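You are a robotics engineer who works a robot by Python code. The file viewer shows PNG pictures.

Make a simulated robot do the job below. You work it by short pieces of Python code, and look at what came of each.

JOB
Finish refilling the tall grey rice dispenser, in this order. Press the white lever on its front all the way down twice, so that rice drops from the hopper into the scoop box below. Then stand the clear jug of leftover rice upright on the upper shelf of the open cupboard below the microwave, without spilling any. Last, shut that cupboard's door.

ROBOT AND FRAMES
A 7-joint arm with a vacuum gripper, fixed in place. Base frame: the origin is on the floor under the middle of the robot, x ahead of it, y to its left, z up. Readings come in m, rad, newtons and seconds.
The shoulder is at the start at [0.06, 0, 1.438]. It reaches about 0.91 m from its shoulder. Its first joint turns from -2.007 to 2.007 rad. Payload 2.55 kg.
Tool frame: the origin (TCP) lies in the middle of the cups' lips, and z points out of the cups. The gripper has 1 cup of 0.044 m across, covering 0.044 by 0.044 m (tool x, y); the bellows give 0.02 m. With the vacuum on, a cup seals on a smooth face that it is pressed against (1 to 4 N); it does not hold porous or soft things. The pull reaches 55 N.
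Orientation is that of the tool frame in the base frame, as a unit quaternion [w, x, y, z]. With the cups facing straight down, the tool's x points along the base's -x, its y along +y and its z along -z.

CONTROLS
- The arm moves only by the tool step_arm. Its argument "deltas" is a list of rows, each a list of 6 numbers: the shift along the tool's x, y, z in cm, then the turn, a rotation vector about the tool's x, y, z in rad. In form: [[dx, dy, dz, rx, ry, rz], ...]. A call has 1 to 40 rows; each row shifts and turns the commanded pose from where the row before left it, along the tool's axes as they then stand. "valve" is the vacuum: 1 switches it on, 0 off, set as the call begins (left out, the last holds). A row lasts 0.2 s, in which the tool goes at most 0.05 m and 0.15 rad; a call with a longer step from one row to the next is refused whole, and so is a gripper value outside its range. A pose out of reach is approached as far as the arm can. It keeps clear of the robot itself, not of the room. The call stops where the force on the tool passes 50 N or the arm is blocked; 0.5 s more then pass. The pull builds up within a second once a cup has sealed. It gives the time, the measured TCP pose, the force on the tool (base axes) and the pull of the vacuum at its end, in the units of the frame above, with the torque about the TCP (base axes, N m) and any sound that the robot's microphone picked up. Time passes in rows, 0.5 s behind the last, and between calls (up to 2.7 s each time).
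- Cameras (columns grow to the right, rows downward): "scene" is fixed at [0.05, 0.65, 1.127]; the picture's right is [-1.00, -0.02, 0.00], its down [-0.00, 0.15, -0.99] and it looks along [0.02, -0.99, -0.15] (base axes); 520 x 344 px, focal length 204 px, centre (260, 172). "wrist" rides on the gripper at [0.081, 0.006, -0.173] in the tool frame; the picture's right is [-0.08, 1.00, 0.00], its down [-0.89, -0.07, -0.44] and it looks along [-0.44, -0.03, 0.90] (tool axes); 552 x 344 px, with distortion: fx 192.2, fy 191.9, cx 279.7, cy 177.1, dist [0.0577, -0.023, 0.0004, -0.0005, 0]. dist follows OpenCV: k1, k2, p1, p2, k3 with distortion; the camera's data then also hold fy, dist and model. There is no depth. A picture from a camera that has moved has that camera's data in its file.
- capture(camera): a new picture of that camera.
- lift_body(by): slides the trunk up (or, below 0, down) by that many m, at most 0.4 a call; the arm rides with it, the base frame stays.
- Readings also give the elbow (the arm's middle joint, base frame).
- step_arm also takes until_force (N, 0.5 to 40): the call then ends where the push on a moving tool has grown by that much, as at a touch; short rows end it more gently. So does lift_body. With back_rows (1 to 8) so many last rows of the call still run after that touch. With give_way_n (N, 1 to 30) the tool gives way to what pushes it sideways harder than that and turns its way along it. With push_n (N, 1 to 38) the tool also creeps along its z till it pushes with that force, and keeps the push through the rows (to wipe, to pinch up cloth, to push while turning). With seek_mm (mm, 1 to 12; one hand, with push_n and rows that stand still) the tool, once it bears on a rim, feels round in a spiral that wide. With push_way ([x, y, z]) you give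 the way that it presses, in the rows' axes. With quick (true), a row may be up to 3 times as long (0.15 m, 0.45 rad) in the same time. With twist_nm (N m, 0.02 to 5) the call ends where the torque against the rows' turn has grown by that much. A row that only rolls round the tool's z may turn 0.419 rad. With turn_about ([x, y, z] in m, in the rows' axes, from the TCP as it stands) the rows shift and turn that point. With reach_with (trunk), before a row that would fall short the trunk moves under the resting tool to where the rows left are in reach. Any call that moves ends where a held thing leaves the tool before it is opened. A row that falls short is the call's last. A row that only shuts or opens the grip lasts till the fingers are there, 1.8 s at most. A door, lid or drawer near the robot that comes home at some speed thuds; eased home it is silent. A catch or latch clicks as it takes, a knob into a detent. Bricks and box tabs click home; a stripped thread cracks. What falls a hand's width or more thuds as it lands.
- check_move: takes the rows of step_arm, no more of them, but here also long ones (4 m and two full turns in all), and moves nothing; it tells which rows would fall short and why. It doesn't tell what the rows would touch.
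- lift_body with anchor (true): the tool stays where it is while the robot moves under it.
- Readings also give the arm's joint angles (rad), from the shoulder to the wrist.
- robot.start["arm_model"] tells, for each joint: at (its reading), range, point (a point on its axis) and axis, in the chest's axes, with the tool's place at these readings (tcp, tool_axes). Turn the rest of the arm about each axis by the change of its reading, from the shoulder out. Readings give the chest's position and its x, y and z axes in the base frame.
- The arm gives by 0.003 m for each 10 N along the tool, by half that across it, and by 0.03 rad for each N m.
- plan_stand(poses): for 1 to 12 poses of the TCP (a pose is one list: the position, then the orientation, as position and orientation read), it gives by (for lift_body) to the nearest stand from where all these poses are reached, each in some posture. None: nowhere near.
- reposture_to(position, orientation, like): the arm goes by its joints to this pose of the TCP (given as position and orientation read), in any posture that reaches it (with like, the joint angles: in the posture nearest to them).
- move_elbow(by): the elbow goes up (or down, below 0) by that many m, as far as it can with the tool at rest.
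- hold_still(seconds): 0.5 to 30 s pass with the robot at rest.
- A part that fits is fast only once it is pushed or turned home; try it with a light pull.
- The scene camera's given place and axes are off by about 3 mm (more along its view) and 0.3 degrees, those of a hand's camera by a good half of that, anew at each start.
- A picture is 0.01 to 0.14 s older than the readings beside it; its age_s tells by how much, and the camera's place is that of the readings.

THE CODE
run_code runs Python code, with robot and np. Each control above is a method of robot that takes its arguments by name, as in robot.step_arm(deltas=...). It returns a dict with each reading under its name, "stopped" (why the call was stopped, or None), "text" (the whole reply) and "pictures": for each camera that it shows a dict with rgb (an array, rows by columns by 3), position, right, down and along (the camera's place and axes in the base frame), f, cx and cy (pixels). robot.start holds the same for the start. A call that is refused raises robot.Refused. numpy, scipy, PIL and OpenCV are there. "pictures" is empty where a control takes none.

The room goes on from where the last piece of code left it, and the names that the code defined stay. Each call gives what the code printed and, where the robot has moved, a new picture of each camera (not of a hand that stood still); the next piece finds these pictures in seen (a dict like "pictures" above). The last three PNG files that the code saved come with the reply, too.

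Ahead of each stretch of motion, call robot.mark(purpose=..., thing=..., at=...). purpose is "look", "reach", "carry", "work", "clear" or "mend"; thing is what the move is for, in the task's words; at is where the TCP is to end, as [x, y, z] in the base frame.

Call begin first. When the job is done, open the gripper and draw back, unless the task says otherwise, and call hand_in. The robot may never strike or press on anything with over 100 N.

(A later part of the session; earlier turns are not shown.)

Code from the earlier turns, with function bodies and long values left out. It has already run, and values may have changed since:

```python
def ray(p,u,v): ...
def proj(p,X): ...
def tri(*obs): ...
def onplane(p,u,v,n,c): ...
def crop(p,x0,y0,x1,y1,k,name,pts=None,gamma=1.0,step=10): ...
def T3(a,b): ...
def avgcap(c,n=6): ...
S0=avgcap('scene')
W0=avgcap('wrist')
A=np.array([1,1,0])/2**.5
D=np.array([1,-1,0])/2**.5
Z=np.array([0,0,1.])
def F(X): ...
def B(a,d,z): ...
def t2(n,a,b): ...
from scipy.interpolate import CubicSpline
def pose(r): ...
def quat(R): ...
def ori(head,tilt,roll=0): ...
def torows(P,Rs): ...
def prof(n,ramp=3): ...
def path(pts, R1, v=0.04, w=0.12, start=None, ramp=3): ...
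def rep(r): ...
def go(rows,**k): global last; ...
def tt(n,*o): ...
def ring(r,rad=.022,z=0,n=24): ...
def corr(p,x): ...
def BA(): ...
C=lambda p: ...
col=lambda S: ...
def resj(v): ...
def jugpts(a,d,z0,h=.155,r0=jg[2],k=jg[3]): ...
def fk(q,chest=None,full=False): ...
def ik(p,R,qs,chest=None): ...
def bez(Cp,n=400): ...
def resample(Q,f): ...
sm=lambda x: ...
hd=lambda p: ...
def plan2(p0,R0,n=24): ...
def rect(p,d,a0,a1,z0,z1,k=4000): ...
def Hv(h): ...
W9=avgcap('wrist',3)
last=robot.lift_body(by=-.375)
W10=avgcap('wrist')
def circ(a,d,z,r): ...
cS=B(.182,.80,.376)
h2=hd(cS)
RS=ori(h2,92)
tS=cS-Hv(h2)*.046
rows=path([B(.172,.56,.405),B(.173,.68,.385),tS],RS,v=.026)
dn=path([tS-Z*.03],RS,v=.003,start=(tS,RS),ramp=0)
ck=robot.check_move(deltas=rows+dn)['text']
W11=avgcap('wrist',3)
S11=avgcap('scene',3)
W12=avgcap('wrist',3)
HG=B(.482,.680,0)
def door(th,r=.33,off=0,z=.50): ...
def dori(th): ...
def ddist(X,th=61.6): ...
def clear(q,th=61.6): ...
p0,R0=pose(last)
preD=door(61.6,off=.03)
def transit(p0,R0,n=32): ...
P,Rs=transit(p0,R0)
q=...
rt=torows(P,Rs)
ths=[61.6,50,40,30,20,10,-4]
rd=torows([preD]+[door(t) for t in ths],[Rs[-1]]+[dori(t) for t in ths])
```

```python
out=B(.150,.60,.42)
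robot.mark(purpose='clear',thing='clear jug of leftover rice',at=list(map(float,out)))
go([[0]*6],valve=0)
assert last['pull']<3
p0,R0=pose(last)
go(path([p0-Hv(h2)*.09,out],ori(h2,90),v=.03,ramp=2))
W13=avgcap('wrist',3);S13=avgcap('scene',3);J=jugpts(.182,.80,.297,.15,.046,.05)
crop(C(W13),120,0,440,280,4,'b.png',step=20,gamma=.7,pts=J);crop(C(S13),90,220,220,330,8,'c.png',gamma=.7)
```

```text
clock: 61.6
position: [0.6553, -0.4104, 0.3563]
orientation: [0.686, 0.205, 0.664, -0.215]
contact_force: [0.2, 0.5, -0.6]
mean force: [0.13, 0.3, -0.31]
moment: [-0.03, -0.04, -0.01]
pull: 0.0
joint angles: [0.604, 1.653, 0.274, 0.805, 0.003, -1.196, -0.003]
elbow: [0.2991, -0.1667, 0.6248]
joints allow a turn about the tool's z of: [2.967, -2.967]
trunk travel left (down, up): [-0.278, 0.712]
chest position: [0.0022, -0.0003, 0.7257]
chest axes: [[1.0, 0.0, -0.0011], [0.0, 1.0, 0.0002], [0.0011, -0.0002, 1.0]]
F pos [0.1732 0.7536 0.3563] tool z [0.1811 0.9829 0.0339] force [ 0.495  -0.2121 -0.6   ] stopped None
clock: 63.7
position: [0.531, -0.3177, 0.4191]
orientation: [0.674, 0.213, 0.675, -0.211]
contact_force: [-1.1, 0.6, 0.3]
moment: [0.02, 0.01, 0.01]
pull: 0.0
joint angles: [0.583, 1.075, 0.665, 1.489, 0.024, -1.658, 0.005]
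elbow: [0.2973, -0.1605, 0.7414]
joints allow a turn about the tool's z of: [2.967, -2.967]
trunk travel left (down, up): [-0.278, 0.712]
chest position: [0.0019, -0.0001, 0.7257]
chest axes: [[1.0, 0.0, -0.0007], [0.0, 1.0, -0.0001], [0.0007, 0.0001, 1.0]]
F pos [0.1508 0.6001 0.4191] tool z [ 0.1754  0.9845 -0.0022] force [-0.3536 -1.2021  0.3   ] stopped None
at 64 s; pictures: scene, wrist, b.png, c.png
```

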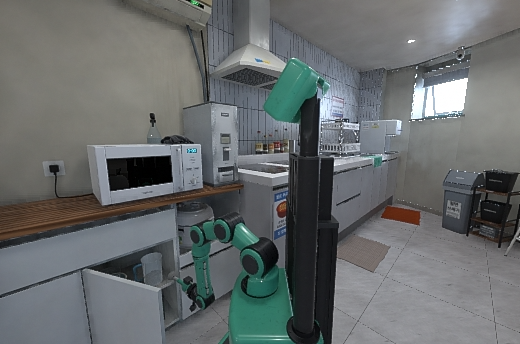

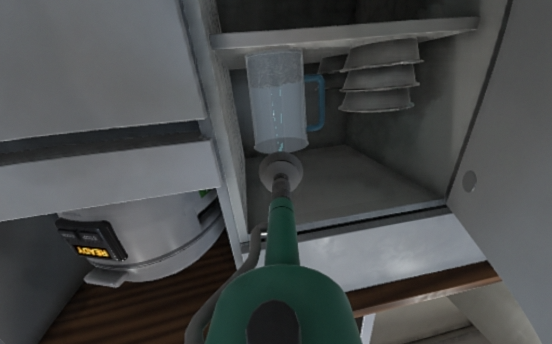

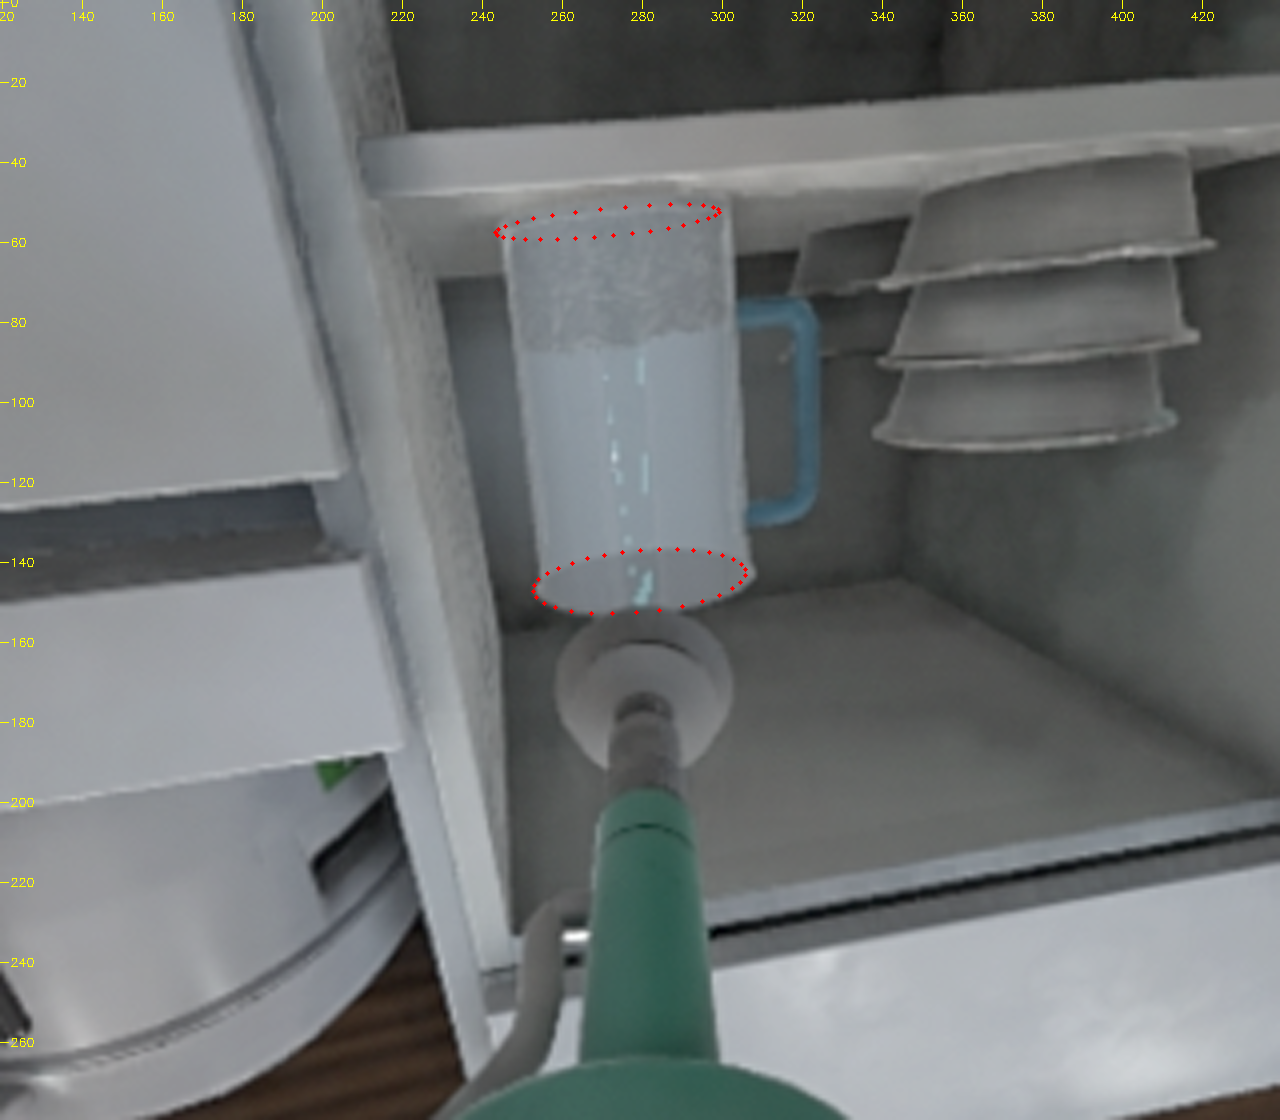

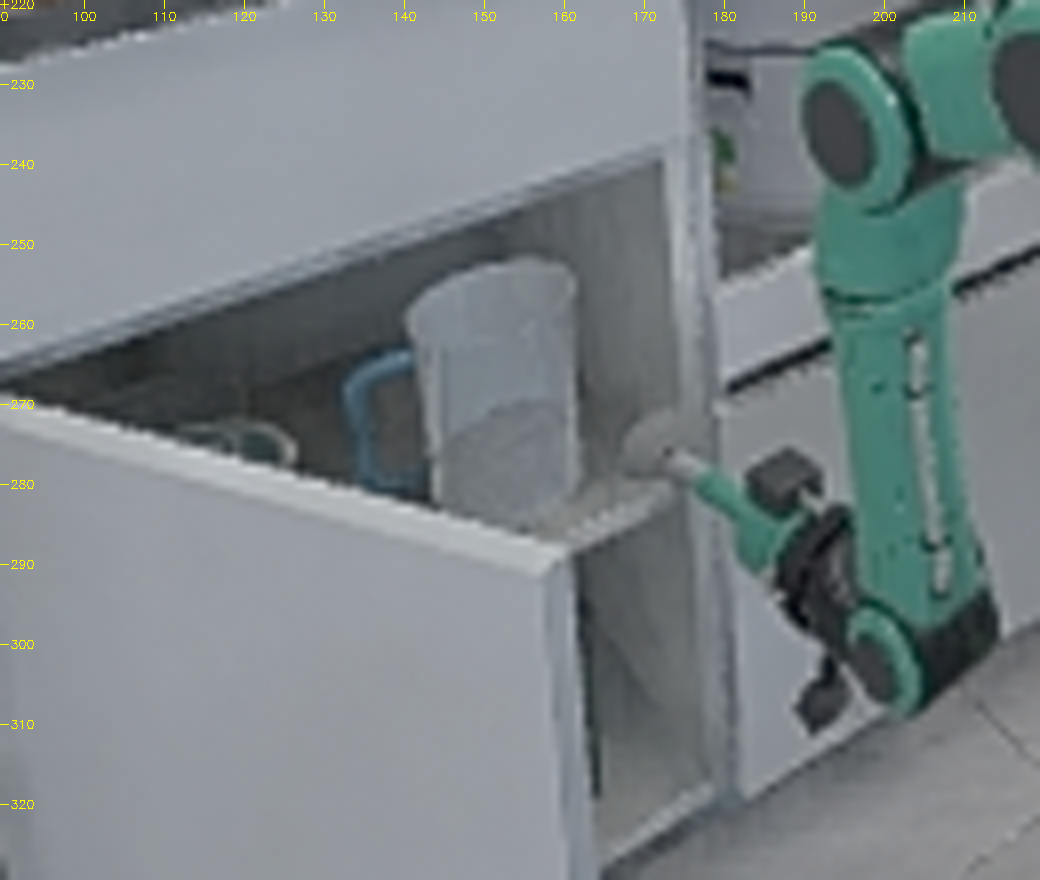

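```python
p0,R0=pose(last)
K=np.array([p0,B(.162,.515,.575),B(.25,.43,.675),door(61.6,off=.045,z=.655),door(61.6,off=.062,z=.56),preD])
L=np.r_[0,np.cumsum(np.linalg.norm(np.diff(K,axis=0),axis=1))];Q=CubicSpline(L,K,bc_type='natural')(np.linspace(0,L[-1],500))
f=prof(25,2);P=resample(Q,f)
Rs=[ori(h2+(-88-h2)*sm((t-.15)/.8),90-18*sm(t/.47)) for t in f];Rs[0]=R0
q=np.array(last['joint angles']);cl=[]
for p,R in zip(P,Rs): q,e=ik(p,R,q);cl.append(clear(q))
print(np.round(cl,3));assert min(cl[:-6])>.04
rt=torows(P,Rs);ck=robot.check_move(deltas=rt+rd)['text'];print(ck);assert 'every row' in ck
robot.mark(purpose='reach',thing="cupboard's door, outer face",at=list(map(float,preD)))
go(rt)
W14=avgcap('wrist',3)
crop(C(W14),0,0,552,344,2,'b.png',step=20,gamma=.8,pts=[door(61.6,r,z=.576) for r in np.linspace(0,.41,12)]+[door(61.6,.41,z=z) for z in np.linspace(.3,.576,10)])
```

```text
[0.11  0.111 0.112 0.112 0.114 0.11  0.101 0.091 0.085 0.08  0.065 0.061
 0.065 0.075 0.091 0.085 0.081 0.074 0.066 0.056 0.046 0.041 0.034 0.02
 0.01  0.006]
every row is in reach
clock: 69.7
position: [0.5149, -0.0084, 0.5023]
orientation: [0.423, 0.561, 0.584, -0.407]
contact_force: [0.2, 0.0, 1.1]
moment: [-0.01, 0.0, -0.01]
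pull: 0.0
joint angles: [-0.511, 1.042, 0.18, 1.297, 2.133, -1.567, -0.546]
elbow: [0.3181, 0.1422, 0.8249]
joints allow a turn about the tool's z of: [3.491, -2.443]
trunk travel left (down, up): [-0.278, 0.712]
chest position: [0.0012, 0.002, 0.725]
chest axes: [[1.0, 0.0, -0.0012], [0.0, 1.0, -0.002], [0.0012, 0.002, 1.0]]
F pos [0.3581 0.37   0.5023] tool z [-0.6451  0.6979 -0.3111] force [0.1414 0.1414 1.1   ] stopped None
at 70 s; pictures: scene, wrist, b.png
```

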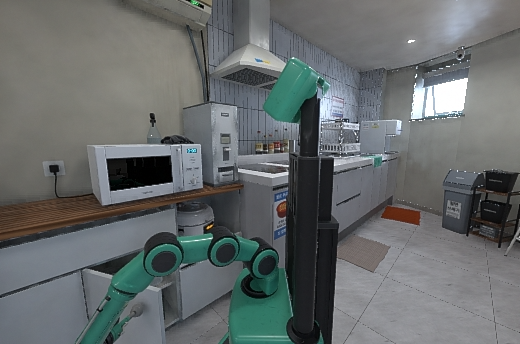

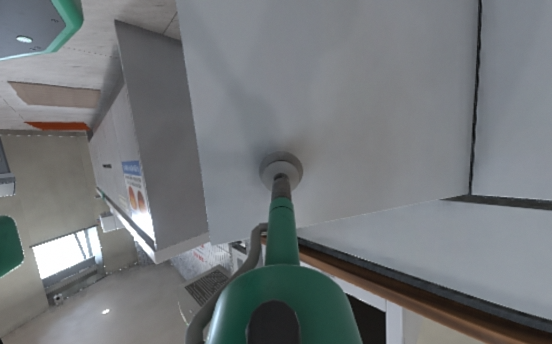

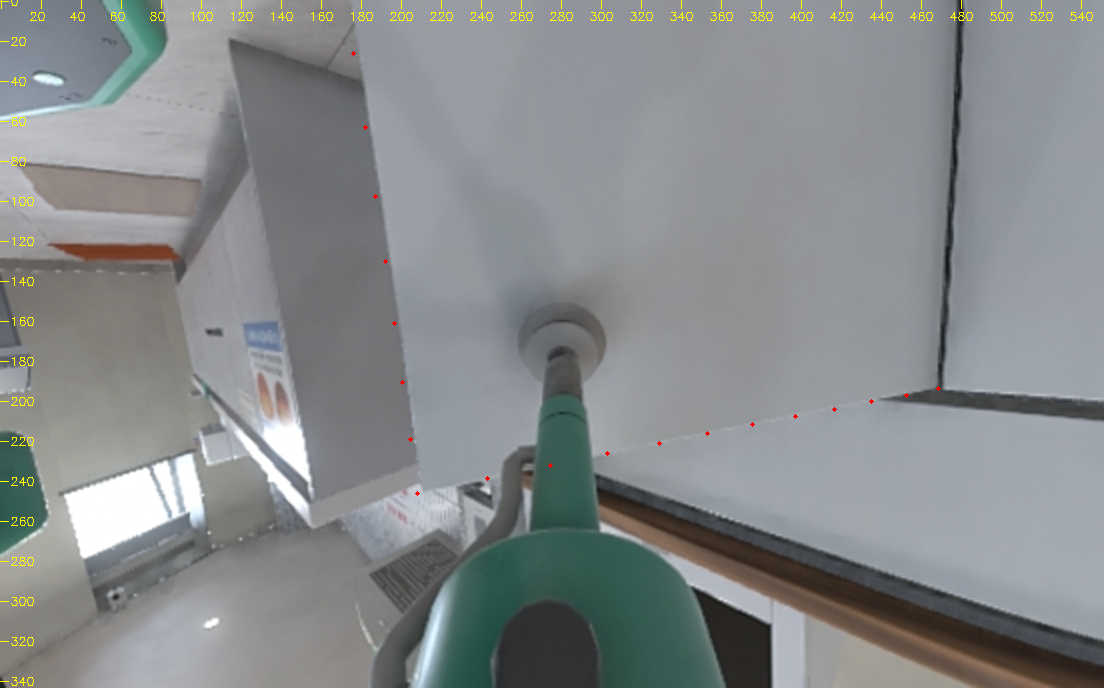

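```python
p0,R0=pose(last)
st=np.array([1,1.6,1.6,1.6,2,2.6,3.2,3.6,3.8,3.8,3.8,3.8,3.8,3.8,3.6,3.4,3.1,2.8,2.5,2.2,1.8,1.5,1.2,1,.8]);ths=66.8-np.cumsum(st)/st.sum()*(66.8-2.5)
P=[p0]+[door(t) for t in ths];Rs=[R0]+[dori(t) for t in ths]
robot.mark(purpose='work',thing="shut the cupboard's door",at=list(map(float,door(0,off=-.015))))
go(torows(P,Rs))
W15=avgcap('wrist',3);S15=avgcap('scene',3)
crop(C(W15),0,0,552,344,2,'b.png',step=20,gamma=.8);crop(S15,60,200,220,344,7,'c.png',gamma=.8)
```

```text
clock: 75.1
position: [0.5718, -0.3581, 0.5007]
orientation: [0.623, 0.292, 0.674, -0.269]
contact_force: [0.9, 0.6, -0.7]
moment: [0.02, -0.02, 0.0]
pull: 0.1
joint angles: [0.457, 0.853, 0.492, 1.646, 0.367, -1.356, -0.052]
elbow: [0.3114, -0.1231, 0.8284]
joints allow a turn about the tool's z of: [2.967, -2.967]
trunk travel left (down, up): [-0.278, 0.712]
chest position: [0.0017, 0.001, 0.7247]
chest axes: [[1.0, 0.0, -0.0011], [0.0, 1.0, -0.0001], [0.0011, 0.0001, 1.0]]
heard: click
F pos [0.1511 0.6575 0.5007] tool z [-0.0309  0.9964 -0.079 ] force [ 1.0607  0.2121 -0.7   ] stopped None
at 75 s; pictures: scene, wrist, b.png, c.png
```

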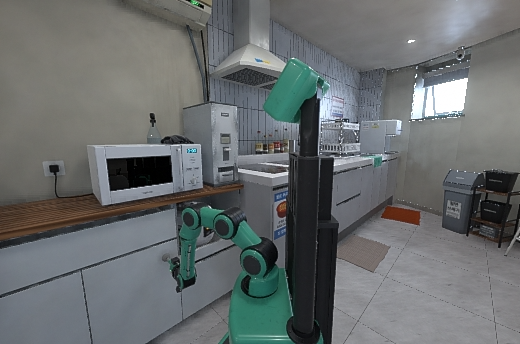

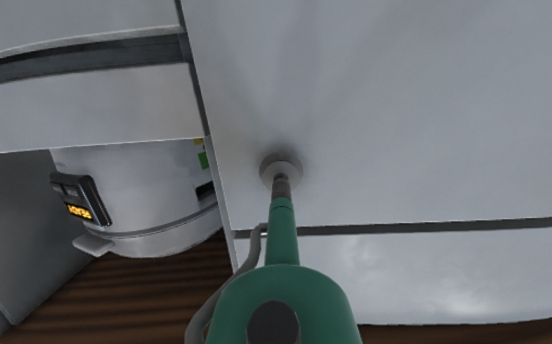

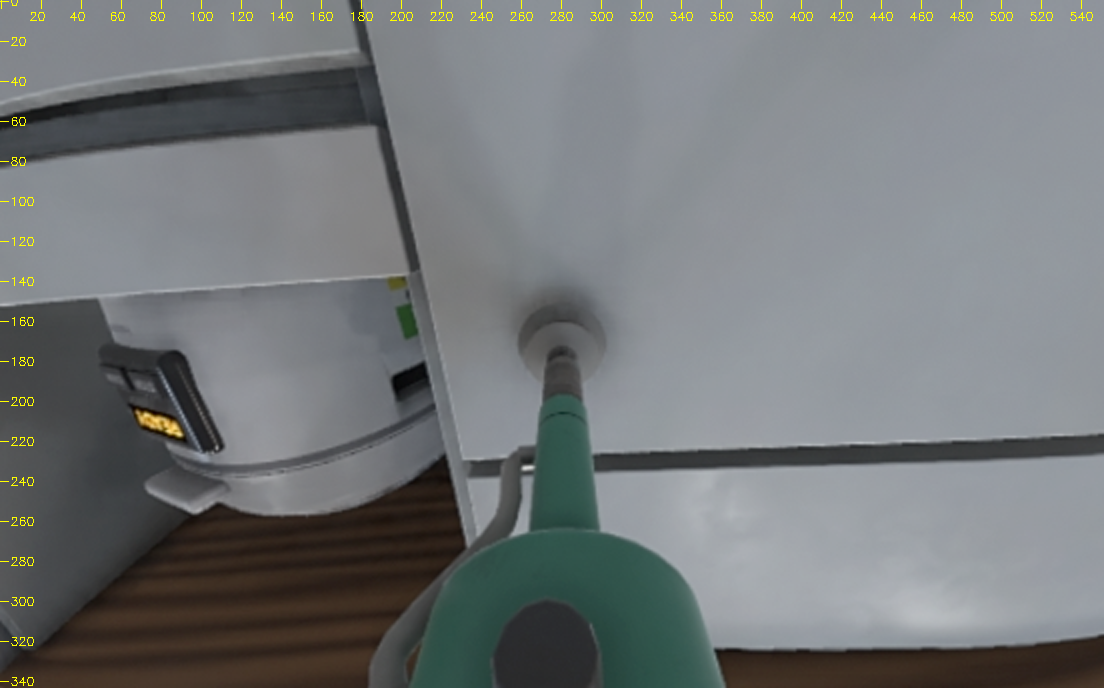

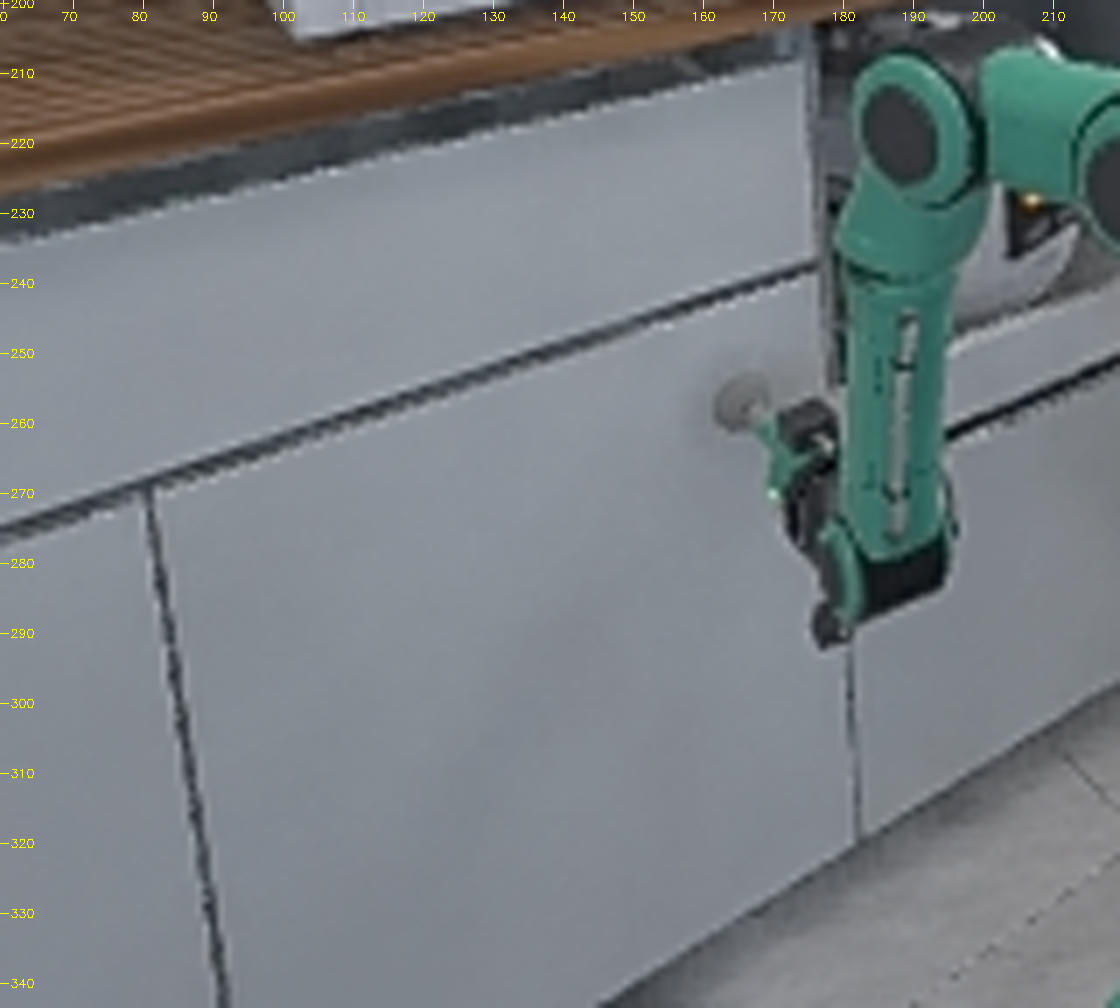

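```python
w=C(W15)
for uv in [(230.5,229.5),(320,225.7),(430,222),(540,216.5)]: print('door top',F(onplane(w,*uv,Z,.576)))
for uv in [(233,237.7),(320,234.5),(430,231.5),(540,226.5)]: print('drawer bottom',F(onplane(w,*uv,Z,.59)))
tt('door corner',(w,230.5,229.5),(C(S15),176.3,238.2))
```

```text
door top [0.0821 0.6717 0.576 ]
door top [0.1927 0.6712 0.576 ]
door top [0.3161 0.6711 0.576 ]
door top [0.433  0.6726 0.576 ]
drawer bottom [0.0825 0.6733 0.59  ]
drawer bottom [0.1928 0.6724 0.59  ]
drawer bottom [0.3192 0.6719 0.59  ]
drawer bottom [0.4389 0.673  0.59  ]
door corner [0.081  0.6714 0.5761] [array([-1. ,  0.2]), array([-0.2,  0. ])]
at 75 s; pictures: none, as the robot has not moved
```

```python
e=B(.15,.54,.54)
robot.mark(purpose='clear',thing="cupboard's door",at=list(map(float,e)))
go(path([e],None,v=.03,ramp=2))
S16=avgcap('scene',3);crop(S16,60,90,270,344,5,'c.png',step=20)
```

```text
clock: 77.1
position: [0.4879, -0.2749, 0.5404]
orientation: [0.623, 0.291, 0.675, -0.268]
contact_force: [-0.6, -0.4, -0.5]
moment: [0.02, 0.02, -0.02]
pull: 0.0
joint angles: [0.311, 0.574, 0.632, 2.023, 0.503, -1.571, 0.044]
elbow: [0.2955, -0.0763, 0.8793]
joints allow a turn about the tool's z of: [2.967, -2.967]
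trunk travel left (down, up): [-0.278, 0.712]
chest position: [0.0014, 0.0013, 0.7247]
chest axes: [[1.0, 0.0, -0.0007], [0.0, 1.0, -0.0005], [0.0007, 0.0005, 1.0]]
F pos [0.1506 0.5394 0.5404] tool z [-0.0278  0.9964 -0.0803] force [-0.7071 -0.1414 -0.5   ] stopped None
at 77 s; pictures: scene, wrist, c.png
```

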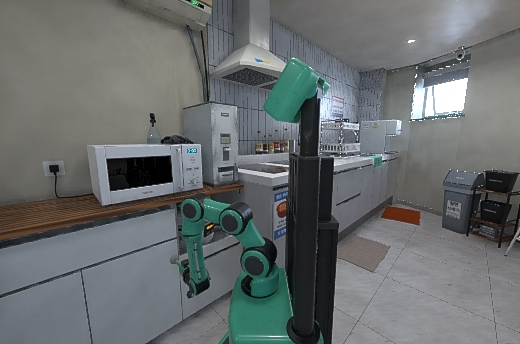

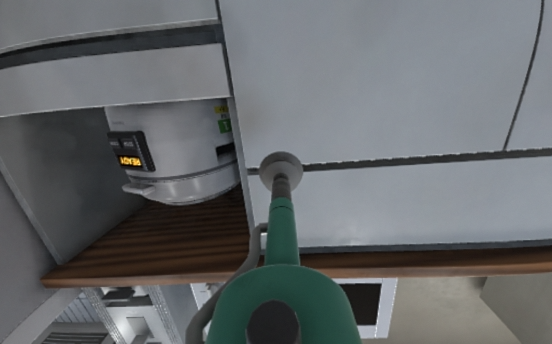

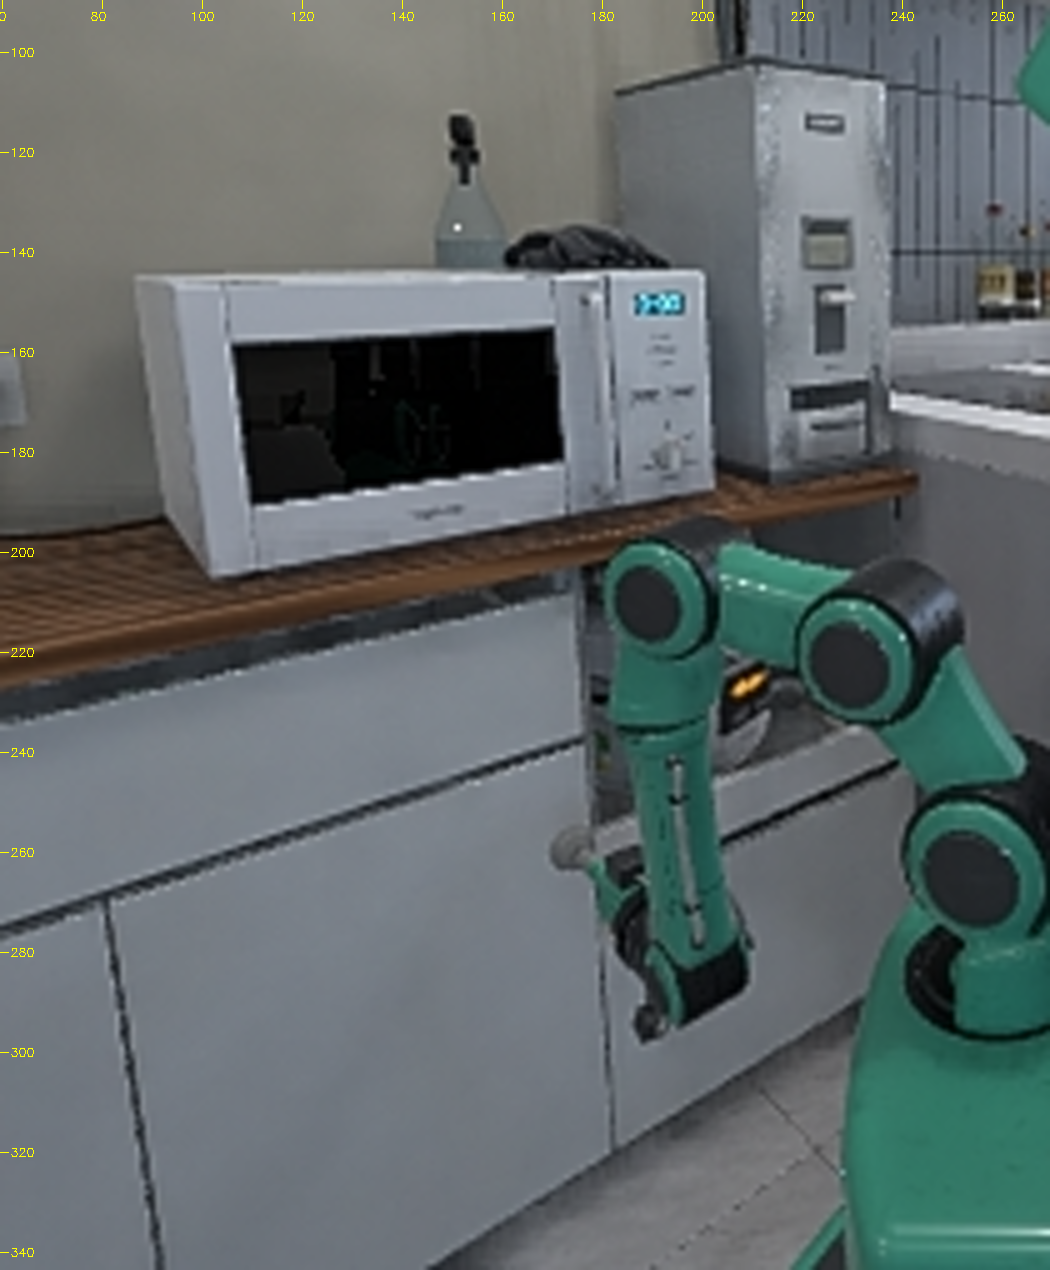

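Request:
hand_in()

```text
Handed in.
```

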